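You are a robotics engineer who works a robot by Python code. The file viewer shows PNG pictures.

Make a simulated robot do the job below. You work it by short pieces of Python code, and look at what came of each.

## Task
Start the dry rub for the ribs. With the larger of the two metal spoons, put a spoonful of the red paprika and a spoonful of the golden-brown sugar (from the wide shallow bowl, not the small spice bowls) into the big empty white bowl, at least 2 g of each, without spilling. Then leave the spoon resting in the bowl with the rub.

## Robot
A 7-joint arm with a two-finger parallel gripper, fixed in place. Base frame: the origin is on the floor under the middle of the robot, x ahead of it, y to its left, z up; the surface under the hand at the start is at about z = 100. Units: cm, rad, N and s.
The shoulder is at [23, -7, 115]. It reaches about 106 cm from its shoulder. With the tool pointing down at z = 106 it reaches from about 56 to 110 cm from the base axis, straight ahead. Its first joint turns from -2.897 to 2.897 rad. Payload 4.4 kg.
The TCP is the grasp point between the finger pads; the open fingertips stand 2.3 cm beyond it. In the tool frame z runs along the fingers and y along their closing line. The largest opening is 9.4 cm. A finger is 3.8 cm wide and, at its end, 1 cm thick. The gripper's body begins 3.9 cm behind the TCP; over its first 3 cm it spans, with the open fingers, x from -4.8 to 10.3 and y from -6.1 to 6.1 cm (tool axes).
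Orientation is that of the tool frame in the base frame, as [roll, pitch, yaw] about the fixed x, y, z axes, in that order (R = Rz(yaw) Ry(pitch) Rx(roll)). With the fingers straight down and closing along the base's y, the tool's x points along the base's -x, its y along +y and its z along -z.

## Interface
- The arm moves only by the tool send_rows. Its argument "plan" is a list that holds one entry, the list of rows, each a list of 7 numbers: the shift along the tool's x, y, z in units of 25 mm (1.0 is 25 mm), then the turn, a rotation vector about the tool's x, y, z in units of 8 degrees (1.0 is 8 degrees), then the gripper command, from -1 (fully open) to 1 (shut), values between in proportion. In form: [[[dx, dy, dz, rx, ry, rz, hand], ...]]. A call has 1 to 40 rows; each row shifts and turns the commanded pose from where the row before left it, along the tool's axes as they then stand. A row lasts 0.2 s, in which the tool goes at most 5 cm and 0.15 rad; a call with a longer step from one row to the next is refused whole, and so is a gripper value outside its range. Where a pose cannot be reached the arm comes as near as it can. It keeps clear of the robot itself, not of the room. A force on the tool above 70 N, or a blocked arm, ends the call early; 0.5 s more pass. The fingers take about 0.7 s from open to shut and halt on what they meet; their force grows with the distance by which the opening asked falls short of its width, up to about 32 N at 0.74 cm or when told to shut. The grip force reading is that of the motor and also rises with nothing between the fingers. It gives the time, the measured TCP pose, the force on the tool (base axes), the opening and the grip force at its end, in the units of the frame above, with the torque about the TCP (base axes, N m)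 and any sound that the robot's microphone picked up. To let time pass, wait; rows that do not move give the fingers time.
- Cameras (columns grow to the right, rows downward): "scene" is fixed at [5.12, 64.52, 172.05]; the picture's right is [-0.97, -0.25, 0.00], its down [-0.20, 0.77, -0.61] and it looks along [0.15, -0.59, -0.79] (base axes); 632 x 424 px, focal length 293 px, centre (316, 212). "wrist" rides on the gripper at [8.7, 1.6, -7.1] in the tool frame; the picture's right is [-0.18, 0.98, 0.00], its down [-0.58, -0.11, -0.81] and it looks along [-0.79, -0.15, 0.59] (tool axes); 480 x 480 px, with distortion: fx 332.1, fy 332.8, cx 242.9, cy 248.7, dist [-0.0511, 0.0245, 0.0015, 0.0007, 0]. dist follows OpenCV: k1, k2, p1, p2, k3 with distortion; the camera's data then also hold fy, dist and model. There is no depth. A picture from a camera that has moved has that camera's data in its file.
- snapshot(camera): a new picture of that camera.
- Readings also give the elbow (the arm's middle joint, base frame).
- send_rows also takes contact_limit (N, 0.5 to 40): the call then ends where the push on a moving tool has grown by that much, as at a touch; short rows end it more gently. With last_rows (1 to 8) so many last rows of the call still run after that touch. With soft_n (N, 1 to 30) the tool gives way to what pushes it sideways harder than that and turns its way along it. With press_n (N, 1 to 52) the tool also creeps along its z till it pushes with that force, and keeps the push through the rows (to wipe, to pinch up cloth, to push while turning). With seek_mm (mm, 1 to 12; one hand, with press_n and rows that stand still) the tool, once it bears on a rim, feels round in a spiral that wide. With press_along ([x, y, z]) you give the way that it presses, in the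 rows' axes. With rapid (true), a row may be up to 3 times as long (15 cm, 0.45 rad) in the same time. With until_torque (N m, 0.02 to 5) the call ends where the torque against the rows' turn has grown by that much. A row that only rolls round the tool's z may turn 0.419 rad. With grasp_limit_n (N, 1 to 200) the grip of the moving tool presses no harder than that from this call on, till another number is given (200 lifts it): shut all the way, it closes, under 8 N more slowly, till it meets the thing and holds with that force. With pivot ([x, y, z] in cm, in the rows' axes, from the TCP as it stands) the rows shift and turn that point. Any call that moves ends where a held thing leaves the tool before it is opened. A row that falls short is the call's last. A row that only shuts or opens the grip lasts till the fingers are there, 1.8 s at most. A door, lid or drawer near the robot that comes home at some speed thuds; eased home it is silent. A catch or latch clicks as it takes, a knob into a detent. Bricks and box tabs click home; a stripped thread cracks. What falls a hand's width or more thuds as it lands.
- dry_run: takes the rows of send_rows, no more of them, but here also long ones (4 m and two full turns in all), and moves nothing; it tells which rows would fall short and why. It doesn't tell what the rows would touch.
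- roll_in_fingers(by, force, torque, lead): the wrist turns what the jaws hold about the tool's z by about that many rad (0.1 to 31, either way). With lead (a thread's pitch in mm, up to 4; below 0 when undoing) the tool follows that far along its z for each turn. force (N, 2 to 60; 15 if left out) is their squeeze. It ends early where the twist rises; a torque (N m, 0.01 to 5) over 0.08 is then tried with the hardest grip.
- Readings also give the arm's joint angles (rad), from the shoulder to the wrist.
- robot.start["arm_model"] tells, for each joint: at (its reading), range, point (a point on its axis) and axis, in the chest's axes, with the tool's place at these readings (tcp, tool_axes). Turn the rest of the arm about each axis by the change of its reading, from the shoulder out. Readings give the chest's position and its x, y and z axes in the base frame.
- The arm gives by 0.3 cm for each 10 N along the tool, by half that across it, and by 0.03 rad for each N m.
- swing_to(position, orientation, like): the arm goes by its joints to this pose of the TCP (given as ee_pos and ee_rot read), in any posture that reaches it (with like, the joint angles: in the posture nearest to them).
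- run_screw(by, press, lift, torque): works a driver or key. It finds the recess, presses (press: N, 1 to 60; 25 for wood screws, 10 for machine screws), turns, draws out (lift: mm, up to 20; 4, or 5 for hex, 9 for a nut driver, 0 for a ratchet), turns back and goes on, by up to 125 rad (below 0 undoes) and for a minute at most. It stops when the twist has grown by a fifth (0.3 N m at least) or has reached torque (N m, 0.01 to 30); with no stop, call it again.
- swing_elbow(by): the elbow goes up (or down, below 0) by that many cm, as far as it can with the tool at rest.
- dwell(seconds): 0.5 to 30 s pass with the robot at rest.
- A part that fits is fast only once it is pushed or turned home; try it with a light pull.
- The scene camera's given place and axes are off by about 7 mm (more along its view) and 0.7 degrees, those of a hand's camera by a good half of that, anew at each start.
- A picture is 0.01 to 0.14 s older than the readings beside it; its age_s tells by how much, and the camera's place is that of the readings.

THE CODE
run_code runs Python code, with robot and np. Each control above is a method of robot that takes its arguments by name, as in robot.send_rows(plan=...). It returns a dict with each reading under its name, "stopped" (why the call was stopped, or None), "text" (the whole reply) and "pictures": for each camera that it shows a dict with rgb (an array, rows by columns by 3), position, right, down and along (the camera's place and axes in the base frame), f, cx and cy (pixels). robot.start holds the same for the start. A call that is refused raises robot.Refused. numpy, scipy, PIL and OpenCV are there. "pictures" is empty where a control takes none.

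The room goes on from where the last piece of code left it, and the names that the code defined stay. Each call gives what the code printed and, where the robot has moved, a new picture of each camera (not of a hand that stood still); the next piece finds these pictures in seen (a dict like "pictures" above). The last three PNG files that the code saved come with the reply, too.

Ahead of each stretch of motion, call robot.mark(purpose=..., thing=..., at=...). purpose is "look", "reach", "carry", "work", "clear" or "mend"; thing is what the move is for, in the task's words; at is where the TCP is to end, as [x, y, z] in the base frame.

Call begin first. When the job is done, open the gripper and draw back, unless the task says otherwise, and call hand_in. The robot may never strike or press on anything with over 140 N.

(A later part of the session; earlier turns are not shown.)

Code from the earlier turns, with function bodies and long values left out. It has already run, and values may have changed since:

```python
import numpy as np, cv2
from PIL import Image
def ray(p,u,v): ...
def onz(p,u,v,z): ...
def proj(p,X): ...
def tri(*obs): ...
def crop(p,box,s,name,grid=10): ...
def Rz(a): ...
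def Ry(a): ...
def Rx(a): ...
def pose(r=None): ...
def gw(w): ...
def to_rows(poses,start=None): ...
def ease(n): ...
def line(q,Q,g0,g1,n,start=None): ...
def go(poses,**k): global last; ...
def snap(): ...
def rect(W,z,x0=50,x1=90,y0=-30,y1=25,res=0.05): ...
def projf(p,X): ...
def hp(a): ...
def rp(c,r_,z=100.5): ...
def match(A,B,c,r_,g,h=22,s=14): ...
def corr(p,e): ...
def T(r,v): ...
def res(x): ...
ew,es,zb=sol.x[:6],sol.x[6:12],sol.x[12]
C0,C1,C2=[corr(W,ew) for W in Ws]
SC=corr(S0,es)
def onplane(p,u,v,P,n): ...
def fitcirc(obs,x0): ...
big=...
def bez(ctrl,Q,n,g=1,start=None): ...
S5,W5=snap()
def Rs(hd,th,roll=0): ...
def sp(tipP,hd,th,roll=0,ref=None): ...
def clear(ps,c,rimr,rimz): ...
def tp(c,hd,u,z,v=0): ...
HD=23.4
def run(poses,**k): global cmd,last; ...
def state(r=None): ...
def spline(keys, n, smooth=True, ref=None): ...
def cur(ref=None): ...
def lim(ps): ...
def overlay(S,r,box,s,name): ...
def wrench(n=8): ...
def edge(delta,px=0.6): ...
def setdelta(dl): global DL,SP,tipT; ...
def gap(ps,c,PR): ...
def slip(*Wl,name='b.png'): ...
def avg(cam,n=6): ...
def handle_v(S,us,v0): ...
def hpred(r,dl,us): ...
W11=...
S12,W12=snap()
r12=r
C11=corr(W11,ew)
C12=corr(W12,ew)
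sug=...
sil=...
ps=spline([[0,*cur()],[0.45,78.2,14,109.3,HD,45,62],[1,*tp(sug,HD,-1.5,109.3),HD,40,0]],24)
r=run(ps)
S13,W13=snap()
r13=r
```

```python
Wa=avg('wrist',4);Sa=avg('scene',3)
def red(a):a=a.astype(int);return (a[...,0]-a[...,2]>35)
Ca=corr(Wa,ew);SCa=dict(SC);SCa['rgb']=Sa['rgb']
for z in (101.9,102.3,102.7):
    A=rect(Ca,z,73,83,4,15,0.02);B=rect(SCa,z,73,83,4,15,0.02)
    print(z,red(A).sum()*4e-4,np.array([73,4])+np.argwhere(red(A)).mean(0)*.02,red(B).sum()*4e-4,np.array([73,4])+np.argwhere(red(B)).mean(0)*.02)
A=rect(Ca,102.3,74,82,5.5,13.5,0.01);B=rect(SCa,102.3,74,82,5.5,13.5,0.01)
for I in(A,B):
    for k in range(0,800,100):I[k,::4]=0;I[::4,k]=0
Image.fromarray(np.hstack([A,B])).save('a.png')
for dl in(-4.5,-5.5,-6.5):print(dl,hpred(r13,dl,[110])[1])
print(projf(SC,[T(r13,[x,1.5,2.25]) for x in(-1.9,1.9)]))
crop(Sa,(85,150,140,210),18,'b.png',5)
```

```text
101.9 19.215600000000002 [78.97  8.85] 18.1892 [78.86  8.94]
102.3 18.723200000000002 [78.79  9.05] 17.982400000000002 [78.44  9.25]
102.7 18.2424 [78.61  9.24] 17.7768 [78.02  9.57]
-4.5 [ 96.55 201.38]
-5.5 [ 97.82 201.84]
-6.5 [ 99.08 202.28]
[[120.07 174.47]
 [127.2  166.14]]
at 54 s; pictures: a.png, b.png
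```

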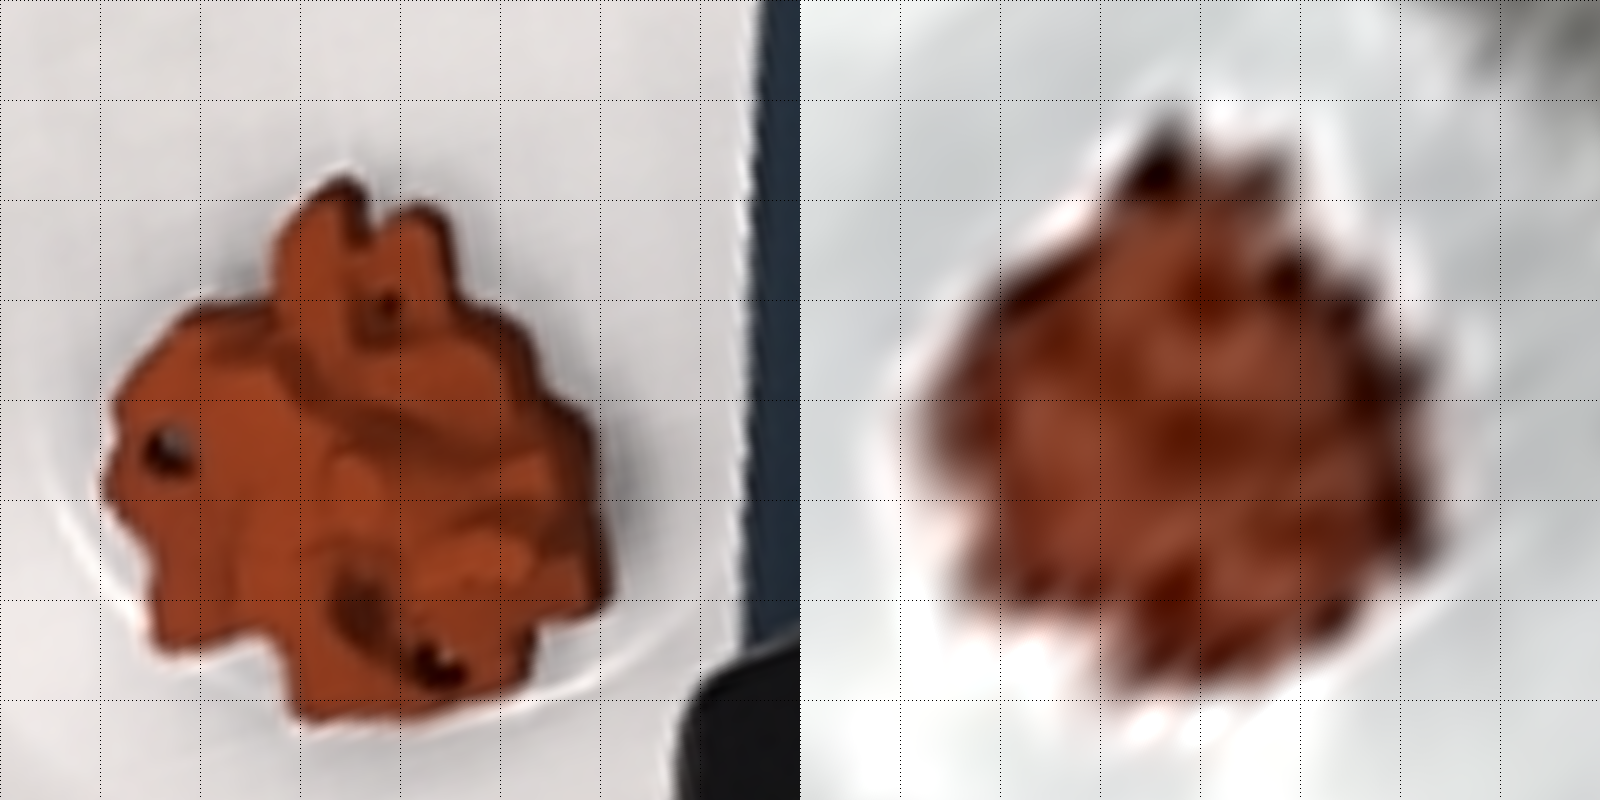

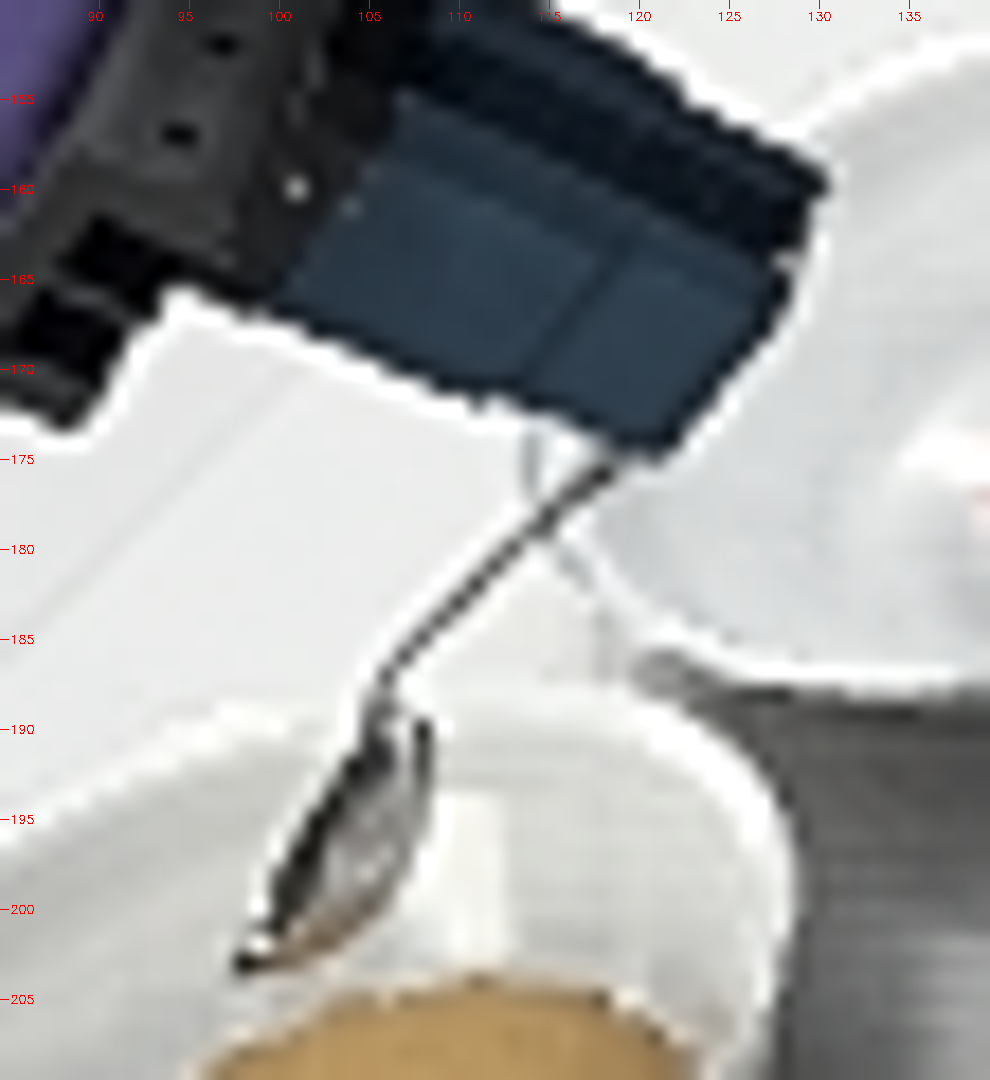

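```python
setdelta(-4.7)
SIN=np.array([(0,101.8),(2.7,101.8),(3.6,102.1),(4.25,102.45),(4.9,103.0),(5.8,103.9),(6.6,104.8),(7.3,105.7),(7.8,106.4)])
for u,z in [(-2.5,102),(-2,102),(-1,102),(0,102),(1,102),(2,102.1),(3,102.3),(3.8,102.8),(4.5,103.6),(4.8,104.5),(4.6,105.5),(4.5,106.5)]:
    th=next(th for th in range(-20,90) if clear(sp(tp(sug,HD,u,z),HD,th),sug,8.04,106.35)>0.5);q=sp(tp(sug,HD,u,z),HD,th)
    fc=q[0]+q[1]@[-1.9,0,2.3];print(u,z,th,round(gap(q,sug,SIN),2),(fc-sug[:3])@Rz(HD))
off=np.array([-0.03,-0.2,-0.1])
keys=[[0,*cur()]]+[[k,*(tp(sug,HD,u,z)+off),HD,th,0] for k,u,z,th in[(2,-3,104,42),(3,-2.3,102.3,39.5),(3.8,-1.3,102.0,34.5),(4.8,0,102.0,29.5),(6.6,2.3,102.12,22)]]
ps=spline(keys,24);lim(ps)
print([(round(float(clear((q[0]-off,q[1]),sug,8.04,106.35)),2),round(float(gap((q[0]-off,q[1]),sug,SIN)),2)) for q in ps])
if min(clear((q[0]-off,q[1]),sug,8.04,106.35) for q in ps)>0.35:
    robot.mark(purpose='work',thing='scoop the golden-brown sugar with the spoon',at=list(map(float,ps[-1][0])))
    r=run(ps);S14,W14=snap();r14=r
    slip(W5,W13,W14);overlay(S14,r,(70,160,180,240),11,'a.png')
```

```text
-2.5 102 39 -0.32 [-14.37  -0.01   5.48]
-2 102 36 -0.14 [-14.38  -0.01   4.85]
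-1 102 32 0.08 [-13.99  -0.01   3.96]
0 102 29 0.03 [-13.42  -0.01   3.27]
1 102 27 0.01 [-12.68  -0.01   2.8 ]
2 102.1 24 0.07 [-12.04  -0.01   2.17]
3 102.3 22 0.23 [-11.26  -0.01   1.88]
3.8 102.8 18 0.49 [-10.84  -0.01   1.37]
4.5 103.6 14 0.7 [-10.46  -0.01   1.13]
4.8 104.5 10 1.12 [-10.4   -0.01   0.98]
4.6 105.5 5 1.94 [-10.8   -0.01   0.65]
4.5 106.5 1 2.67 [-10.97  -0.01   0.57]
max step 0.9562161406834481 0.04985141940403401
[(5.24, 9.0), (4.91, 9.0), (4.42, 9.0), (3.8, 9.0), (3.11, 9.0), (2.42, 3.05), (1.78, 1.96), (1.26, 1.2), (0.89, 0.7), (0.7, 0.29), (0.79, 0.08), (0.91, 0.09), (0.76, 0.1), (0.71, 0.08), (0.67, 0.06), (0.62, 0.04), (0.56, 0.02), (0.51, 0.02), (0.45, 0.03), (0.4, 0.03), (0.35, 0.04), (0.32, 0.04), (0.3, 0.05), (0.3, 0.05)]
at 54 s; pictures: none, as the robot has not moved
```

```python
keys=[[0,*cur()]]+[[k,*(tp(sug,HD,u,z)+off),HD,th,0] for k,u,z,th in[(2,-3,104,42),(3,-2.3,102.35,39.5),(3.8,-1.3,102.05,35),(4.8,0,102.05,30),(6.6,2.3,102.17,23.5)]]
ps=spline(keys,24);lim(ps)
print(min(clear((q[0]-off,q[1]),sug,8.04,106.35) for q in ps))
robot.mark(purpose='work',thing='scoop the golden-brown sugar with the spoon',at=list(map(float,ps[-1][0])))
r=run(ps);S14,W14=snap();r14=r
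slip(W5,W13,W14);overlay(S14,r,(70,160,180,240),11,'a.png')
```

```text
max step 0.9342669287711179 0.04440323273873425
0.6343183943262527
time_s: 58.9
ee_pos: [68.15, 23.18, 111.2]
ee_rot: [-3.141, -0.413, -2.734]
wrist_force: [-0.8, -0.9, 0.9]
moment: [0.02, -0.01, 0.02]
width: 1.22
gripper_force: 29.7
joint angles: [-0.337, 0.569, 0.316, 1.765, -0.082, 1.236, 0.278]
elbow: [49.5, 3.83, 152.1]
joints allow a turn about the tool's z of: [3.84, -4.189]
chest position: [23.22, -0.03, 114.89]
chest axes: [[1.0, 0.0, -0.0014], [0.0, 1.0, -0.0002], [0.0014, 0.0002, 1.0]]
tip [ 81.82  29.09 101.89] heading,pitch,roll [23.35 23.66 -0.03]
[172. 174. 173. 180. 150.  78. 169.  72.  17.  32.] [ 52. 193. 227. 222. 223. 229. 204. 137.  61.  65.  73.  73.]
[225. 225. 225. 226. 227. 230. 237.  78. 150.  83.] [ 38. 155. 184. 182. 181. 174. 177. 181. 184. 150. 110. 105.]
[157. 155. 152. 151. 150. 152. 135.  55.  68.  47.] [ 33.  78.  87.  87.  88.  89.  91.  91.  99. 143. 255. 254.]
at 59 s; pictures: scene, wrist, b.png, a.png
```

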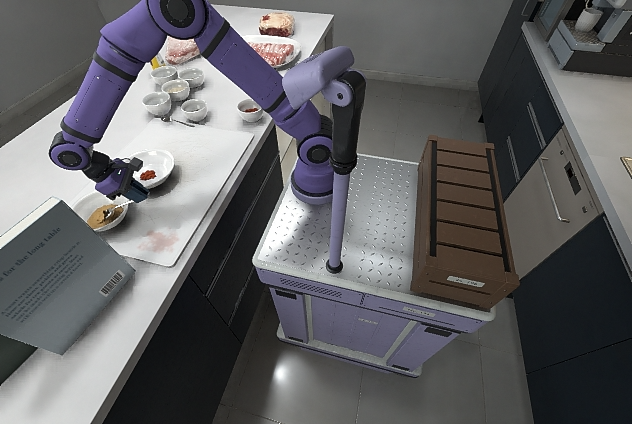

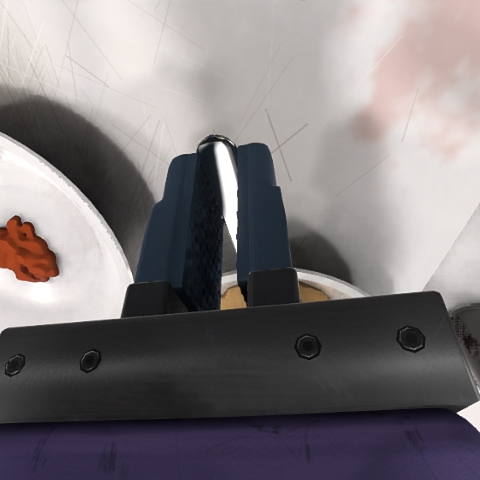

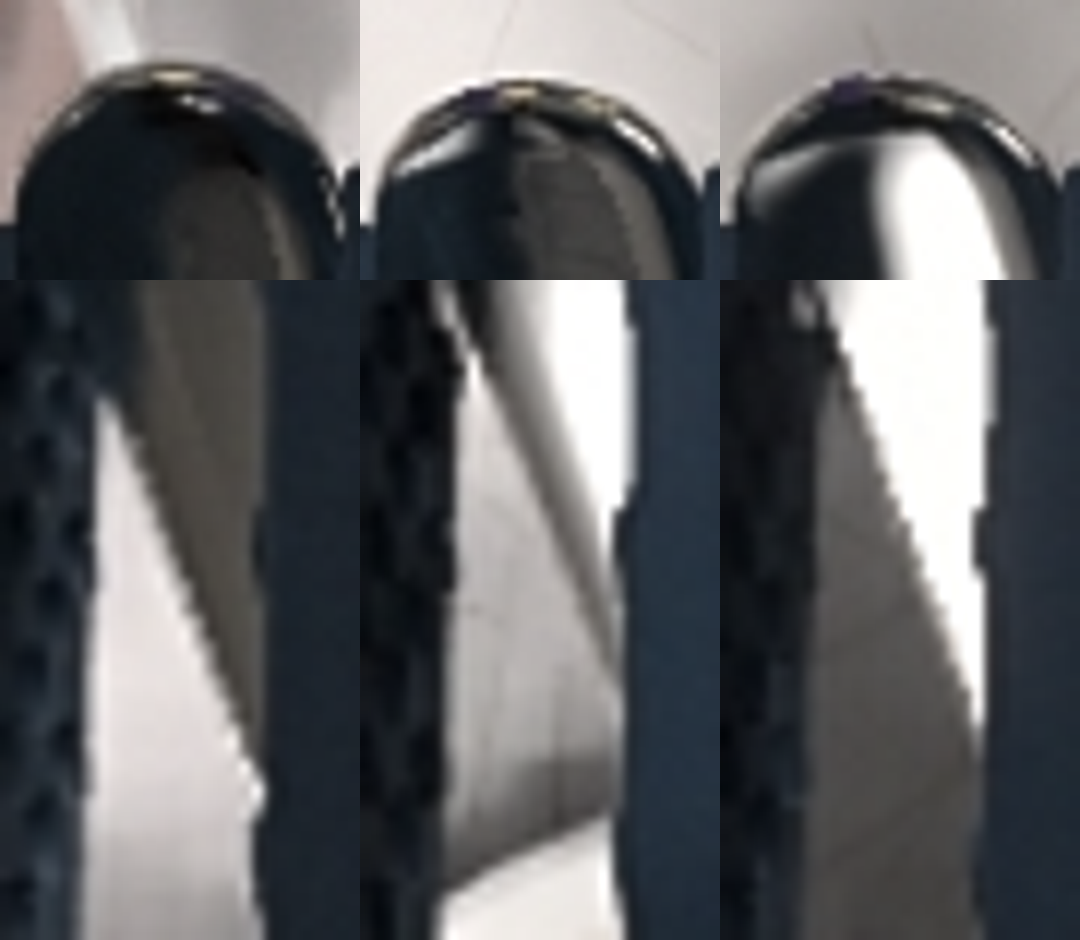

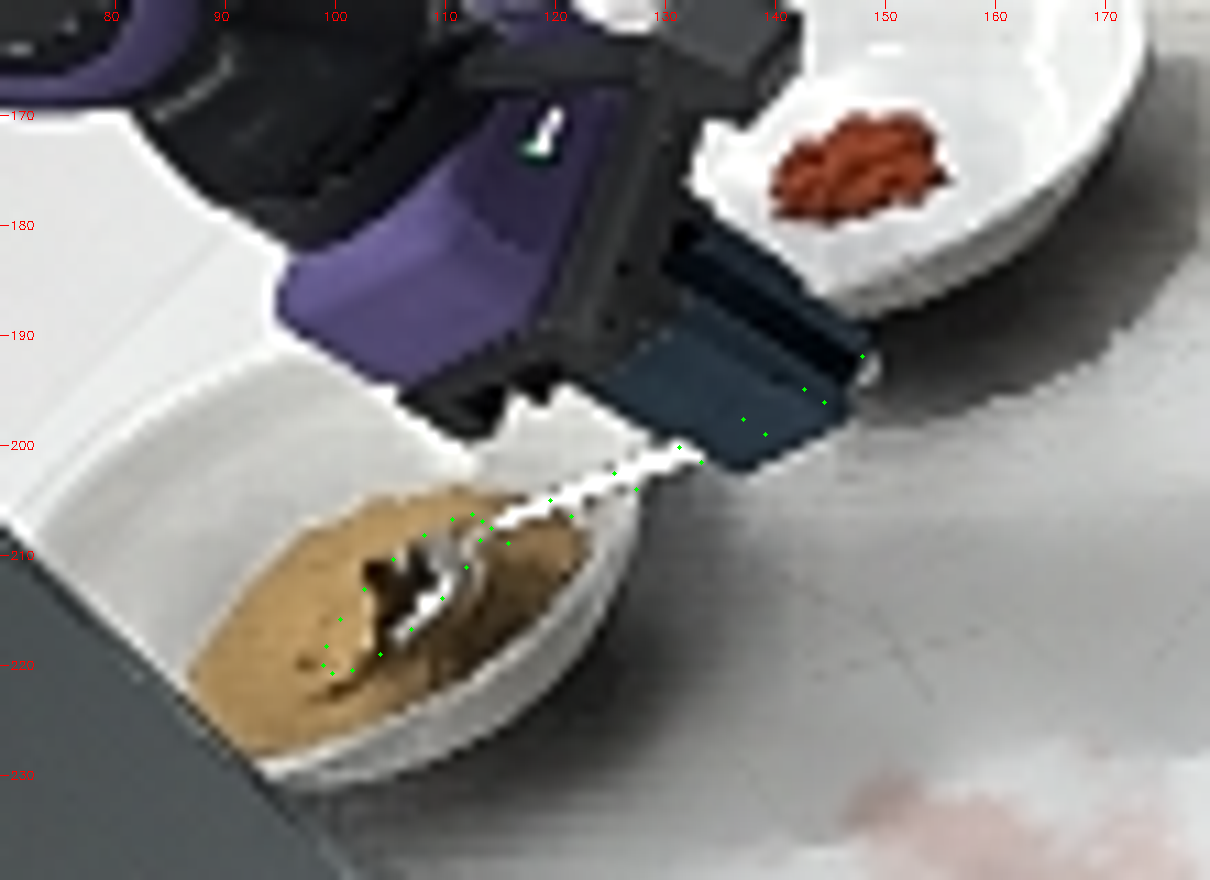

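```python
setdelta(-4.1);state(r14);print(cur())
off=np.array([0.0,-0.05,0.18])
keys=[[0,*cur()]]+[[k,*(tp(sug,HD,u,z)+off),HD,th,0] for k,u,z,th in[(1,3.2,102.3,22.3),(2,3.95,102.7,19.5),(3,4.55,103.4,15.5),(4,4.8,104.5,11),(5,4.6,106.3,3.5),(7.2,2.8,111.5,-13)]]
ps=spline(keys,22);lim(ps)
print([(round(float(clear((q[0]-off,q[1]),sug,8.04,106.35)),2),round(float(gap((q[0]-off,q[1]),sug,SIN)),2)) for q in ps])
robot.mark(purpose='work',thing='scoop the golden-brown sugar with the spoon',at=list(map(float,ps[-1][0])))
r=run(ps);S15,W15=snap();r15=r
slip(W5,W13,W15);crop(S15,(60,160,170,240),11,'a.png');overlay(S15,r,(70,175,150,225),14,'c.png')
```

```text
tip [ 81.89  29.12 102.06] heading,pitch,roll [23.35 23.66 -0.03]
[np.float64(81.90674084248866), np.float64(29.0678910976186), np.float64(102.2411868111273), np.float64(23.399999999999995), np.float64(23.5), np.float64(-1.5902773407317584e-15)]
max step 0.44195409462362745 0.06433537152703472
[(0.43, 0.02), (0.47, 0.04), (0.54, 0.07), (0.61, 0.13), (0.68, 0.21), (0.72, 0.27), (0.71, 0.31), (0.68, 0.35), (0.65, 0.41), (0.62, 0.57), (0.68, 0.81), (0.74, 1.21), (0.76, 1.82), (0.86, 2.52), (1.06, 3.88), (1.33, 9.0), (1.64, 9.0), (1.97, 9.0), (2.27, 9.0), (2.53, 9.0), (2.7, 9.0), (2.77, 9.0)]
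time_s: 63.7
ee_pos: [66.36, 22.61, 110.04]
ee_rot: [-3.139, 0.227, -2.734]
wrist_force: [0.0, 0.0, -0.6]
moment: [-0.03, 0.03, 0.01]
width: 1.22
gripper_force: 30.1
joint angles: [-0.436, 0.353, 0.213, 2.133, -0.286, 0.459, 0.464]
elbow: [40.82, 2.64, 157.5]
joints allow a turn about the tool's z of: [3.84, -4.189]
chest position: [23.2, -0.04, 114.89]
chest axes: [[1.0, 0.0, -0.0012], [0.0, 1.0, -0.0001], [0.0012, 0.0001, 1.0]]
tip [ 82.4   29.53 111.65] heading,pitch,roll [ 23.35 -13.01  -0.15]
[172. 174. 173. 180. 150.  78. 169.  72.  17.  32.] [ 52. 193. 227. 222. 223. 229. 204. 137.  61.  65.  73.  73.]
[225. 225. 225. 226. 227. 230. 237.  78. 150.  83.] [ 38. 155. 184. 182. 181. 174. 177. 181. 184. 150. 110. 105.]
[227. 227. 226. 223. 225. 225. 195. 197.  67.  67.] [ 43. 118. 134. 131. 135. 137. 139. 140. 170. 155.  67.  70.]
at 64 s; pictures: scene, wrist, b.png, a.png, c.png
```

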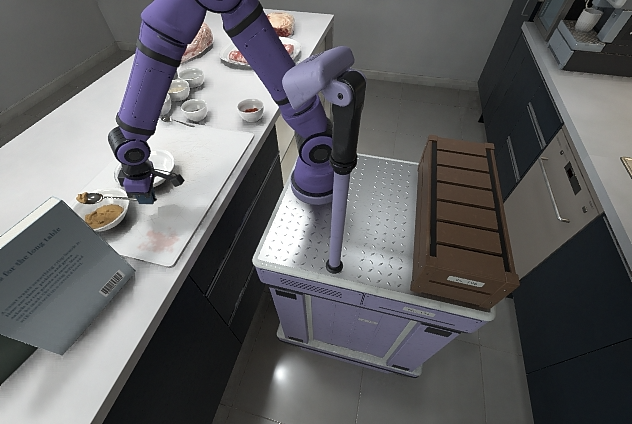

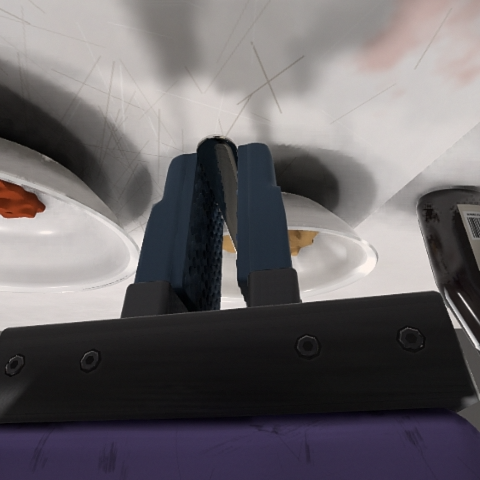

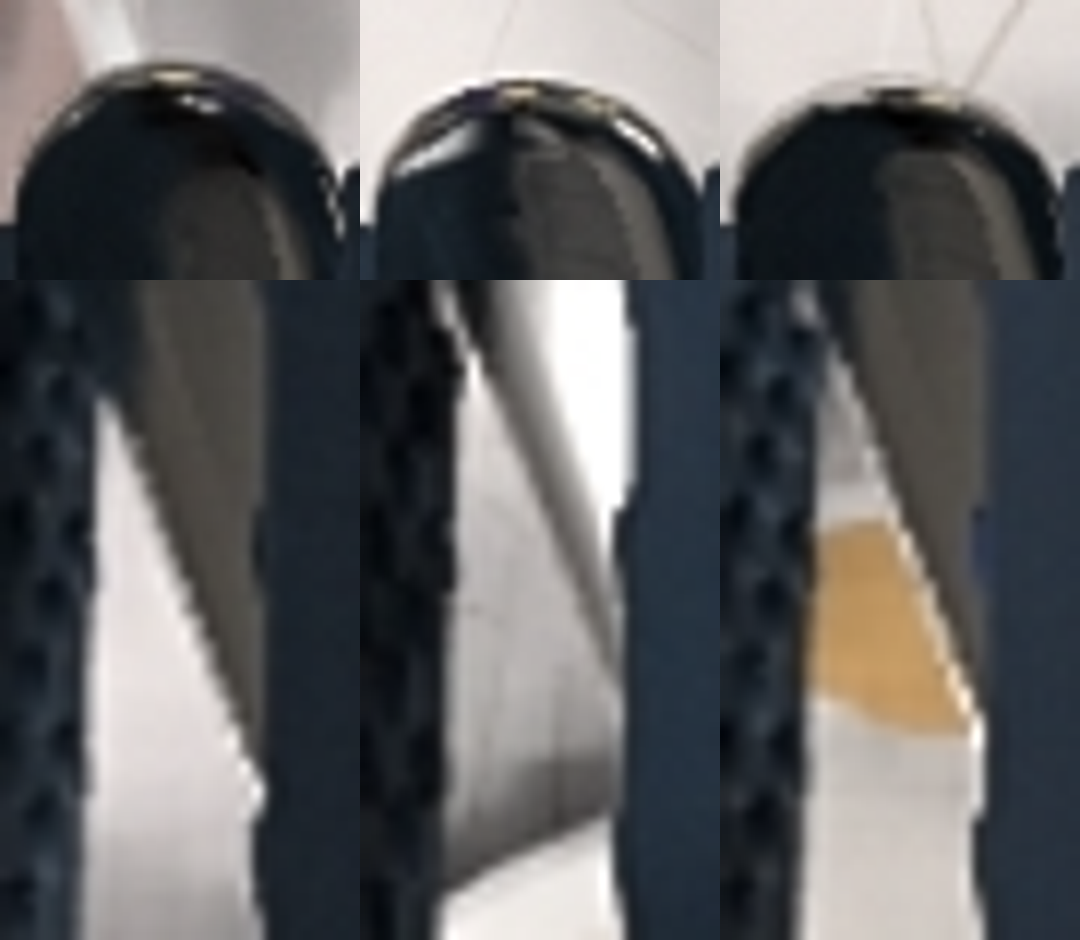

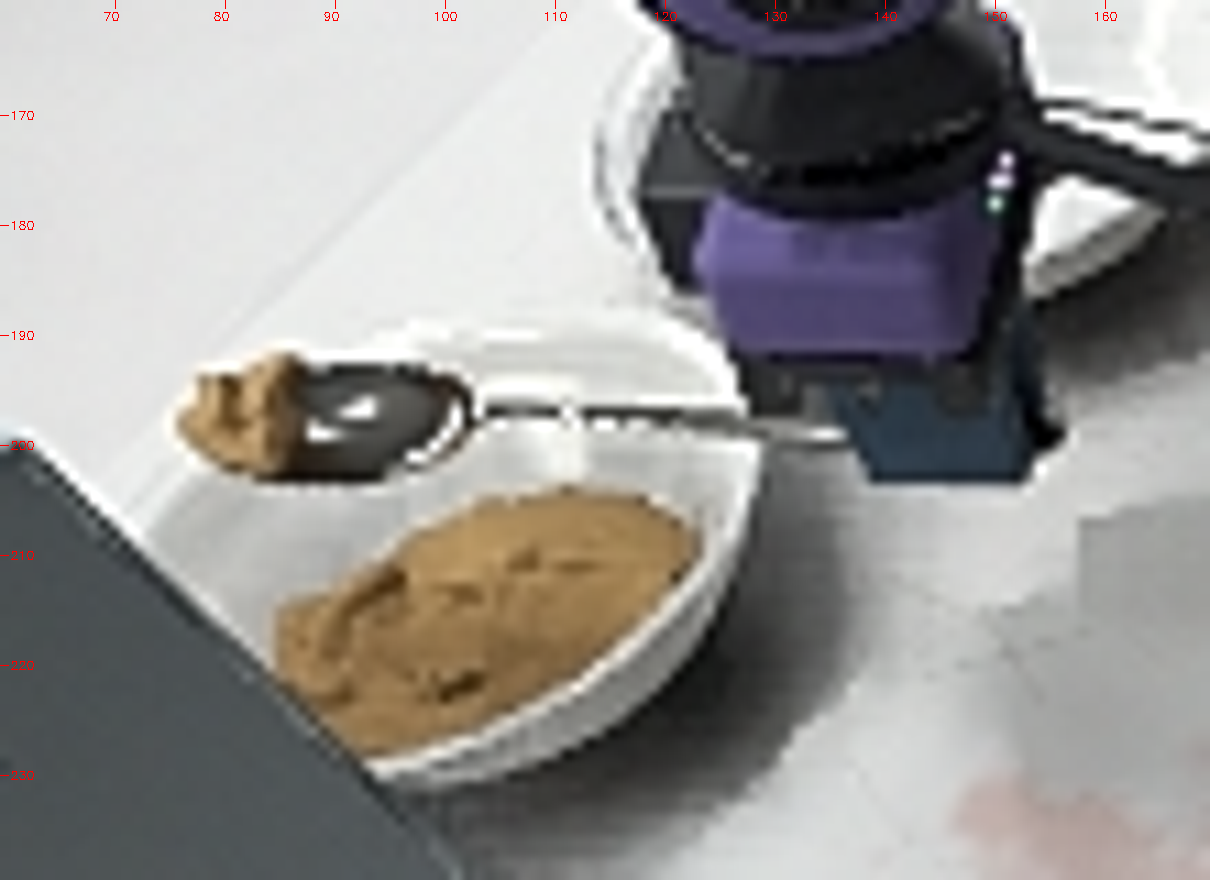

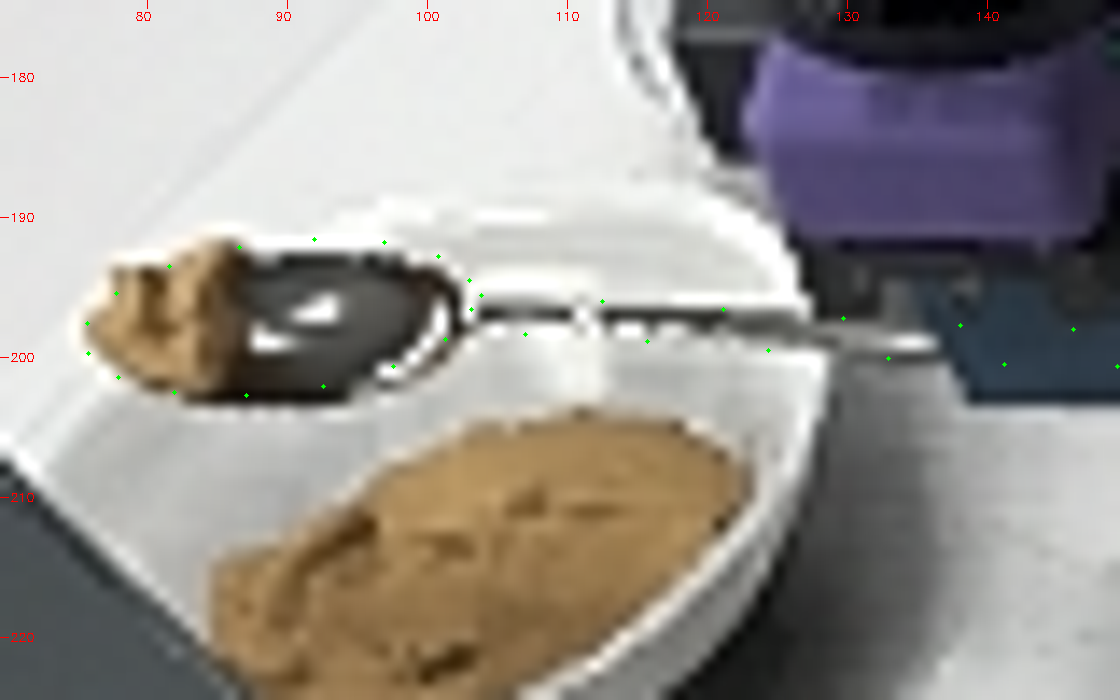

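```python
psA=spline([[0,*cur()],[0.7,77.2,16.2,110.8,HD,-11,0],[1,75.8,12.5,108.6,HD,0,0]],16);lim(psA)
print(min(clear(q,big,9.3,106) for q in psA[8:]),min(clear(q,sug,8.04,106.35) for q in psA[:8]))
robot.mark(purpose='carry',thing='the spoonful of sugar, to the big white bowl',at=list(map(float,psA[-1][0])))
r=run(psA);Sx=r['pictures'].get('scene')
if not r['stopped']:
    ps=spline([[0,*cur()],[0.5,75.7,12.5,106.0,HD,17,6],[1.35,75.6,12.6,104.3,HD,38,42],[2.65,75.6,12.6,104.1,HD,48,108]],30);lim(ps)
    print(min(clear(q,big,9.3,106) for q in ps))
    robot.mark(purpose='work',thing='tip the sugar into the big white bowl',at=list(map(float,ps[-1][0])))
    r=run(ps);S16,W16=snap();r16=r
    crop(S16,(70,110,215,240),8,'a.png')
    if Sx:crop(Sx,(70,110,215,240),8,'b.png')
```

```text
max step 1.8111216055162669 0.049809978676393196
2.8331013652310486 2.9998749794100084
time_s: 67.5
ee_pos: [59.95, 5.73, 110.85]
ee_rot: [3.14, 0.001, -2.734]
wrist_force: [-0.1, 0.0, 0.2]
moment: [0.01, 0.08, 0.01]
width: 1.22
gripper_force: 30.9
joint angles: [-0.077, 0.171, 0.279, 2.37, -0.08, 0.606, 0.01]
elbow: [34.73, -4.7, 160.21]
joints allow a turn about the tool's z of: [3.142, -4.189]
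chest position: [23.19, -0.07, 114.89]
chest axes: [[1.0, 0.0, -0.0012], [0.0, 1.0, 0.0001], [0.0012, -0.0001, 1.0]]
tip [ 75.91  12.63 108.51] heading,pitch,roll [23.35 -0.06  0.09]
max step 0.7892458409242785 0.12561175310265196
2.215445749013128
time_s: 73.7
ee_pos: [65.31, 5.79, 116.49]
ee_rot: [1.253, -0.836, -2.731]
wrist_force: [0.6, 0.5, -0.1]
moment: [0.0, 0.01, 0.01]
width: 1.22
gripper_force: 30.3
joint angles: [0.419, 0.628, 0.384, 2.26, 1.311, 1.642, -0.372]
elbow: [51.32, -17.98, 150.64]
joints allow a turn about the tool's z of: [3.316, -2.618]
chest position: [23.22, -0.11, 114.89]
chest axes: [[1.0, 0.0, -0.0014], [0.0, 1.0, 0.0004], [0.0014, -0.0004, 1.0]]
tip [ 75.61  12.72 104.09] heading,pitch,roll [ 23.53  47.9  108.21]
at 74 s; pictures: scene, wrist, a.png
```

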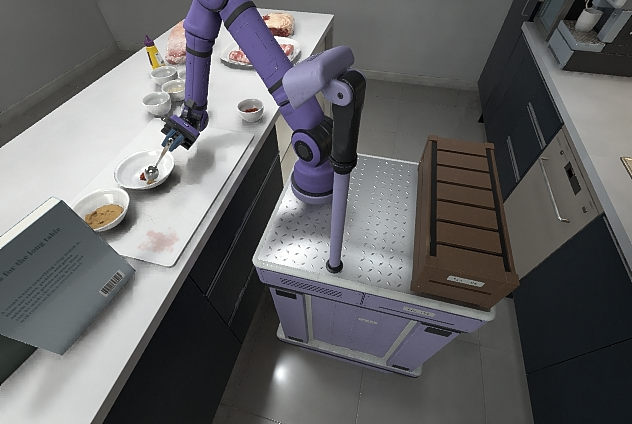

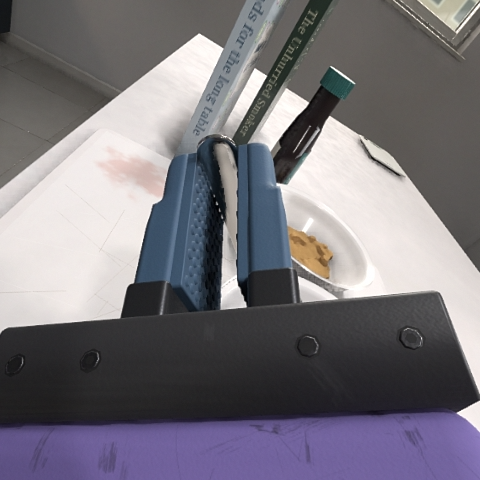

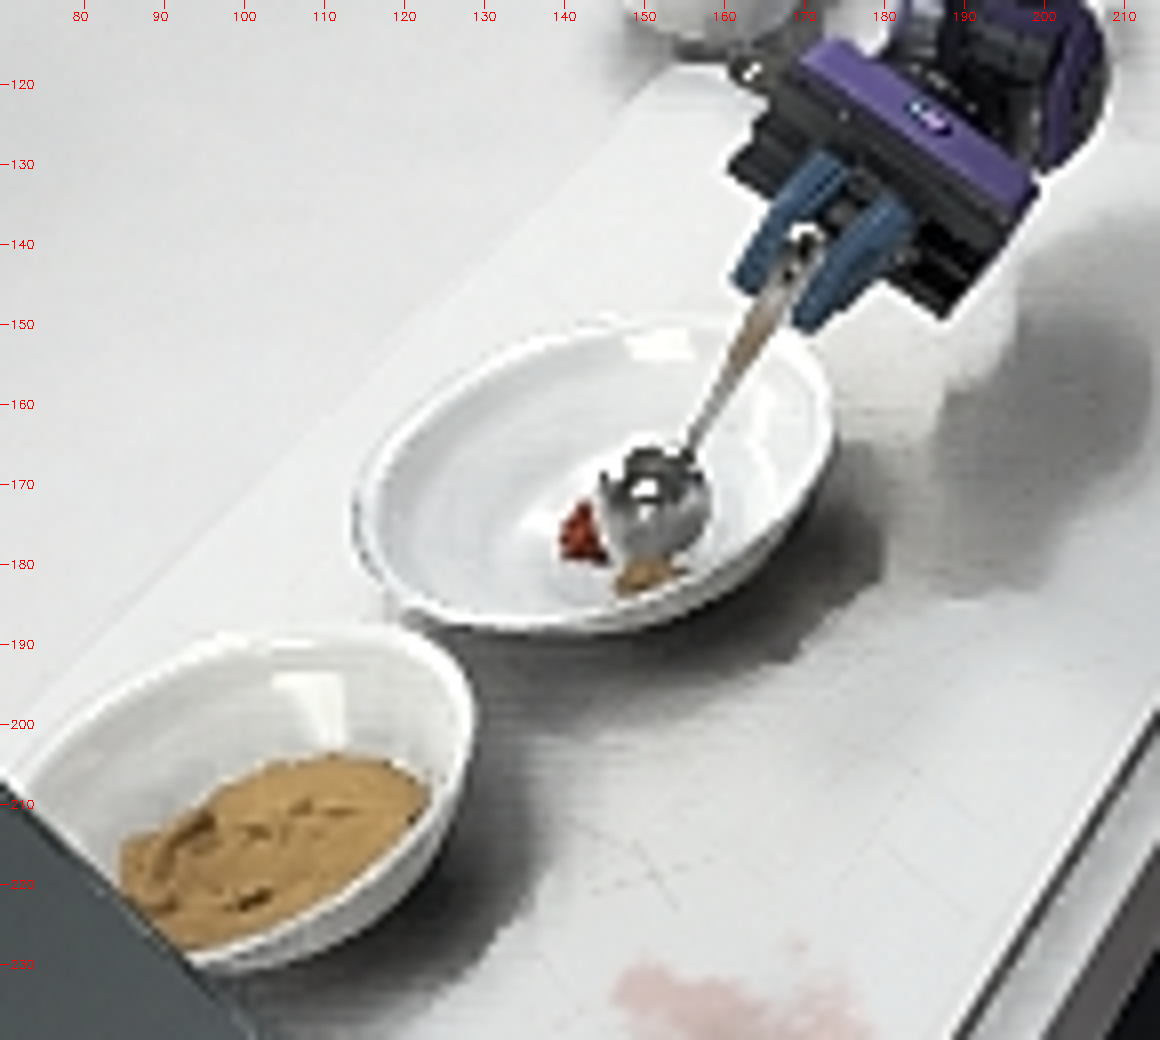

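```python
ps=spline([[0,*cur()],[0.5,*tp(big,HD,1.6,106.3,1.8),HD,38,54],[1,*tp(big,HD,3.7,107,0),HD,14,0]],24);lim(ps)
print(min(clear(q,big,9.3,106) for q in ps))
robot.mark(purpose='carry',thing='the larger spoon, to rest in the bowl with the rub',at=list(map(float,ps[-1][0])))
r=run(ps);S17,W17=avg('scene',3),avg('wrist',1);r17=r;C17=corr(W17,ew)
SCa=dict(SC);SCa['rgb']=S17['rgb']
B=rect(SCa,102.3,73,83,5.5,15.5,0.01);b=B.astype(int)
tan=(b[...,0]-b[...,2]>25)&(b[...,1]-b[...,2]>0.38*(b[...,0]-b[...,2]));print('sugar area',tan.sum()*1e-4,'all',red(B).sum()*1e-4)
for k in range(0,1000,100):B[k,::4]=0;B[::4,k]=0
Image.fromarray(B).save('b.png');overlay(S17,r,(105,130,205,200),12,'a.png');crop(W17,(130,180,400,320),5,'c.png',20)
```

```text
max step 0.5999047045088225 0.12254861571747187
2.5584172831800966
time_s: 78.8
ee_pos: [66.13, 4.56, 113.54]
ee_rot: [3.142, -0.244, -2.737]
wrist_force: [-0.2, -0.3, -0.7]
moment: [-0.03, 0.05, 0.03]
width: 1.22
gripper_force: 30.4
joint angles: [-0.049, 0.304, 0.26, 2.101, -0.12, 0.99, -0.019]
elbow: [40.65, -5.05, 158.55]
joints allow a turn about the tool's z of: [4.363, -4.014]
chest position: [23.21, -0.07, 114.89]
chest axes: [[1.0, 0.0, -0.0013], [0.0, 1.0, 0.0001], [0.0013, -0.0001, 1.0]]
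tip [ 81.11  10.98 107.05] heading,pitch,roll [23.18 13.98 -0.02]
sugar area 5.4430000000000005 all 21.365000000000002
at 79 s; pictures: scene, wrist, b.png, a.png, c.png
```

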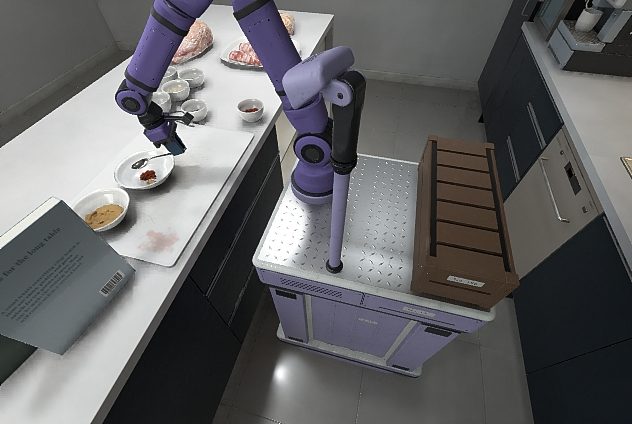

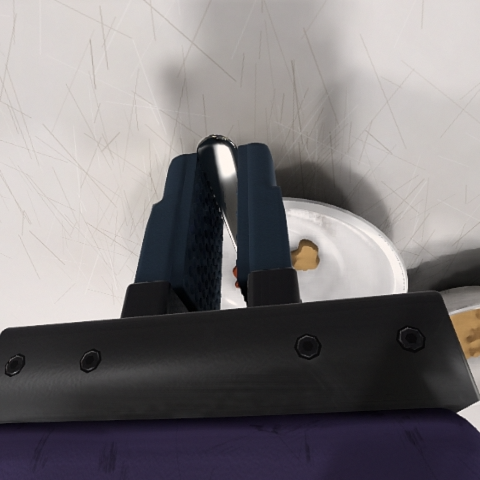

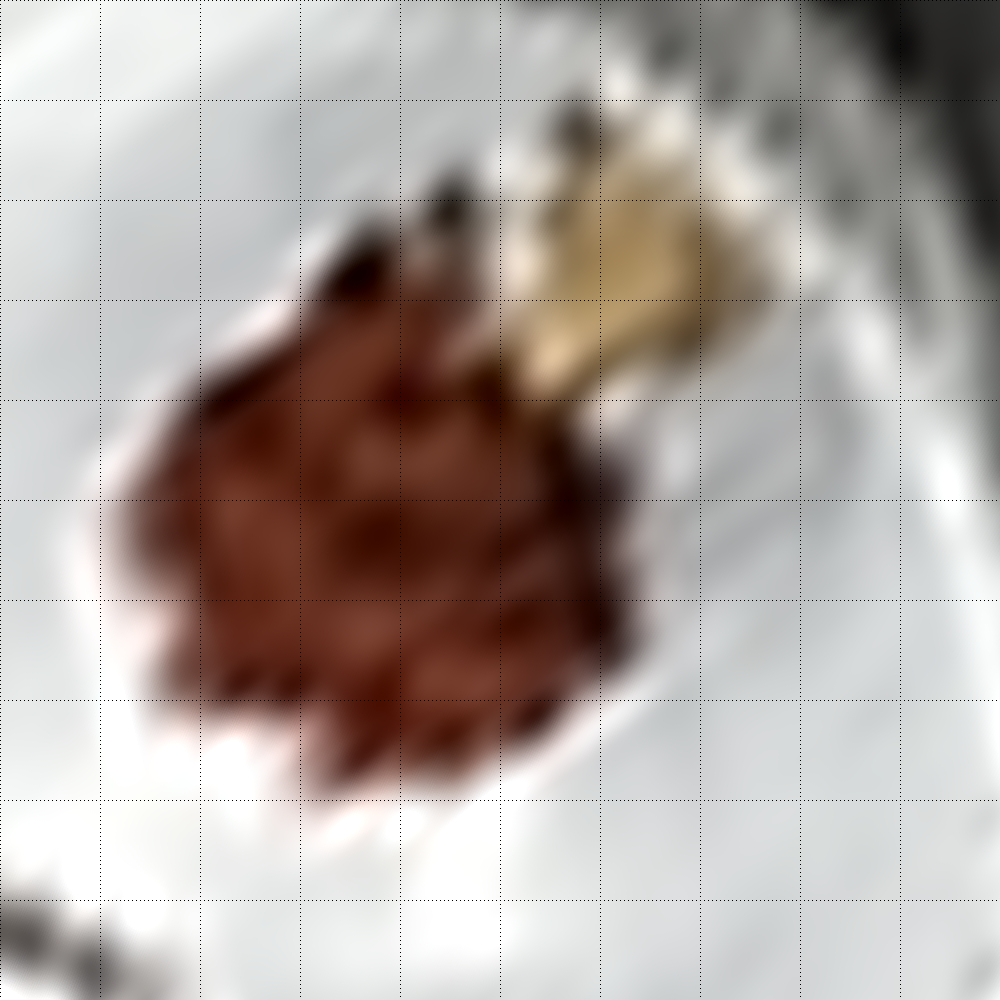

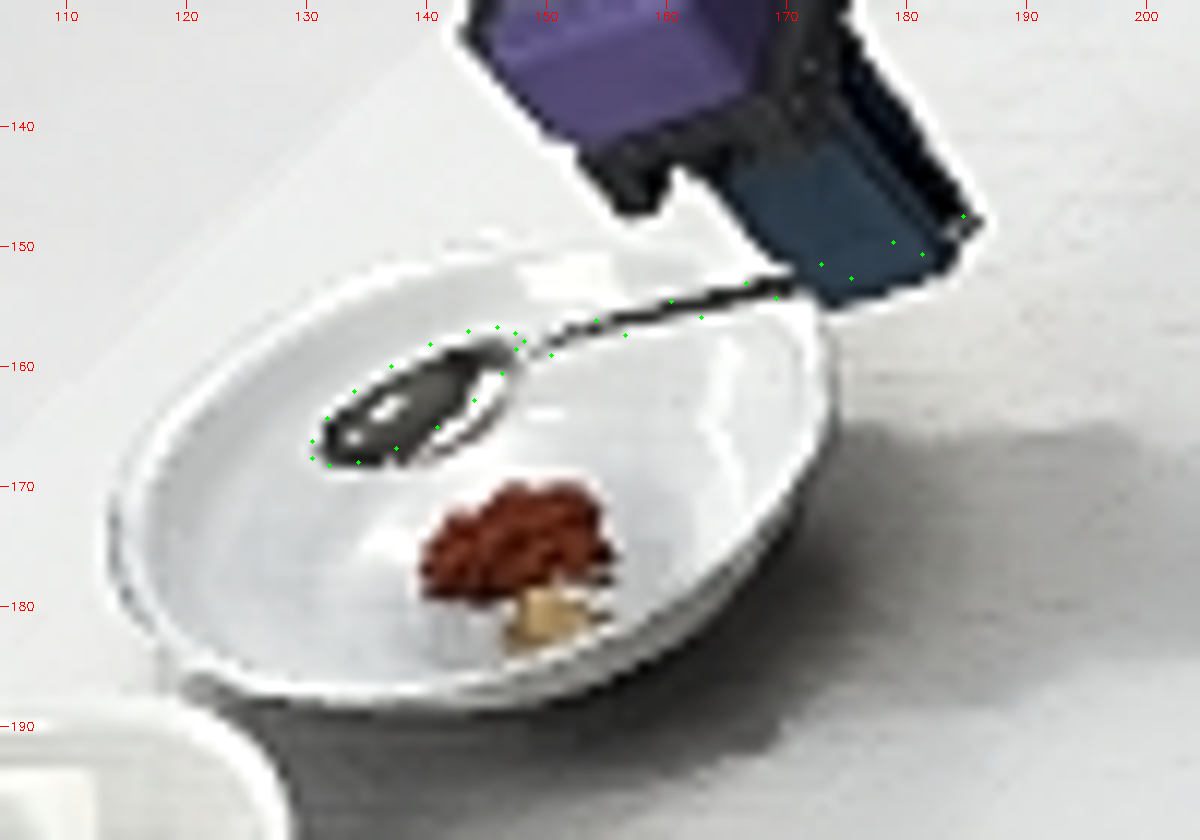

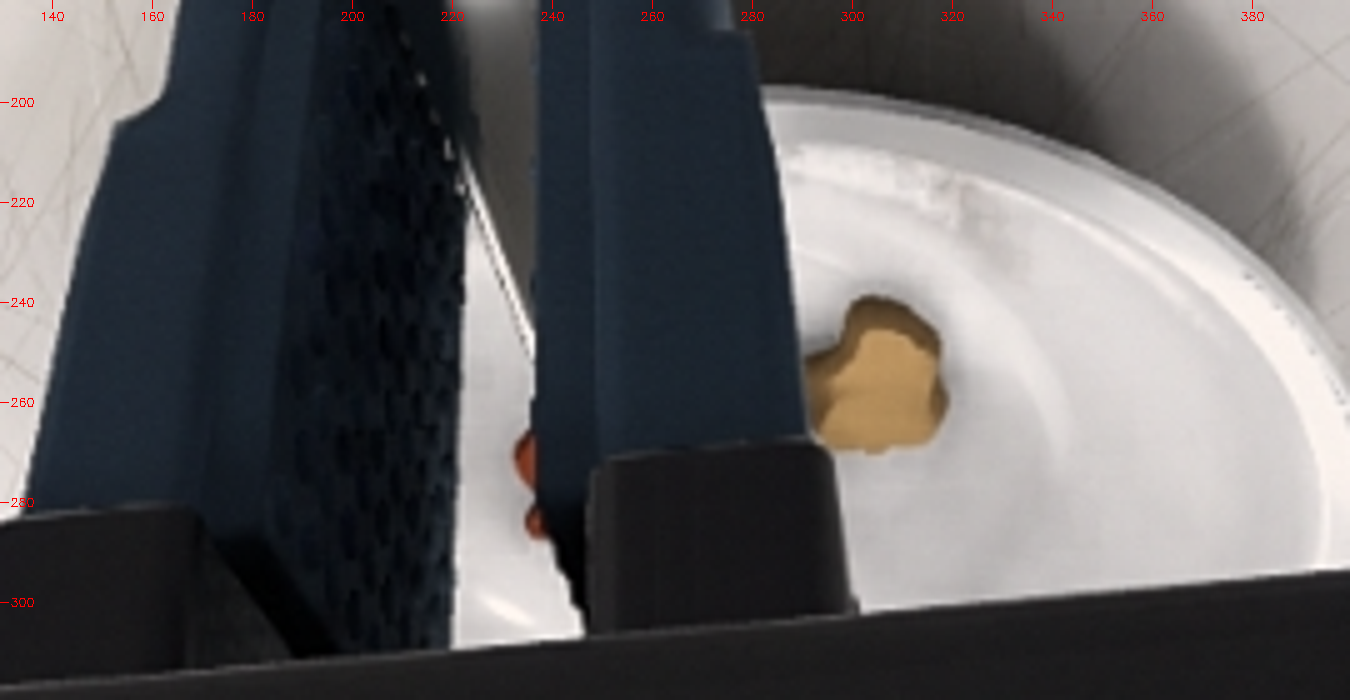

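```python
SCa=dict(SC);SCa['rgb']=S17['rgb']
B=rect(SCa,103,72,88,20.3,36.3,0.02)
path=[(-2.2,-1.3,103.8,40),(-1.5,-1.3,102.35,36),(-0.5,-1.3,102.03,32),(1,-1.2,102.05,27.5),(2.3,-1.1,102.15,23.8),(3.4,-1.0,102.38,21.3),(4.3,-0.9,102.85,18.3),(5.1,-0.8,103.58,14.6),(5.8,-0.7,104.35,11.5),(5.9,-0.6,105.5,7),(5,-0.5,107.6,0),(2.8,-0.5,111.3,-12)]
for u,v,z,th in path:
    q=sp(tp(sug,HD,u,z,v),HD,th);fc=np.array([q[0]+q[1]@[-1.9,y,2.3] for y in(-1.6,0,1.6)])
    print(u,z,round(clear(q,sug,8.04,106.35),2),round(gap(q,sug,SIN),2),np.linalg.norm(fc[:,:2]-sug[:2],axis=1).min().round(2),fc[0,2].round(2))
    P=tp(sug,HD,u,z,v);cv2.circle(B,(int((P[1]-20.3)/.02),int((P[0]-72)/.02)),4,(0,0,255),-1)
Image.fromarray(B).save('a.png');crop(W16,(270,180,390,310),8,'b.png');slip(W5,W13,W15,W17,name='c.png')
```

```text
-2.2 103.8 1.2 0.98 14.02 113.8
-1.5 102.35 0.92 0.26 13.99 111.5
-0.5 102.03 0.63 0.1 13.6 110.29
1 102.05 0.61 0.06 12.71 109.25
2.3 102.15 0.51 0.1 11.85 108.45
3.4 102.38 0.57 0.2 11.02 108.06
4.3 102.85 0.63 0.19 10.4 107.77
5.1 103.58 0.68 0.21 9.9 107.54
5.8 104.35 0.82 0.26 9.39 107.5
5.9 105.5 0.89 0.95 9.48 107.45
5 107.6 1.35 9 10.49 107.66
2.8 111.3 2.78 9 12.37 108.14
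[172. 174. 173. 180. 150.  78. 169.  72.  17.  32.] [ 52. 193. 227. 222. 223. 229. 204. 137.  61.  65.  73.  73.]
[225. 225. 225. 226. 227. 230. 237.  78. 150.  83.] [ 38. 155. 184. 182. 181. 174. 177. 181. 184. 150. 110. 105.]
[227. 227. 226. 223. 225. 225. 195. 197.  67.  67.] [ 43. 118. 134. 131. 135. 137. 139. 140. 170. 155.  67.  70.]
[155. 156. 156. 156. 157. 161. 148.  55. 112.  57.] [ 41. 183. 218. 213. 213. 211. 213. 213. 200. 176. 240. 163.]
at 79 s; pictures: a.png, b.png, c.png
```

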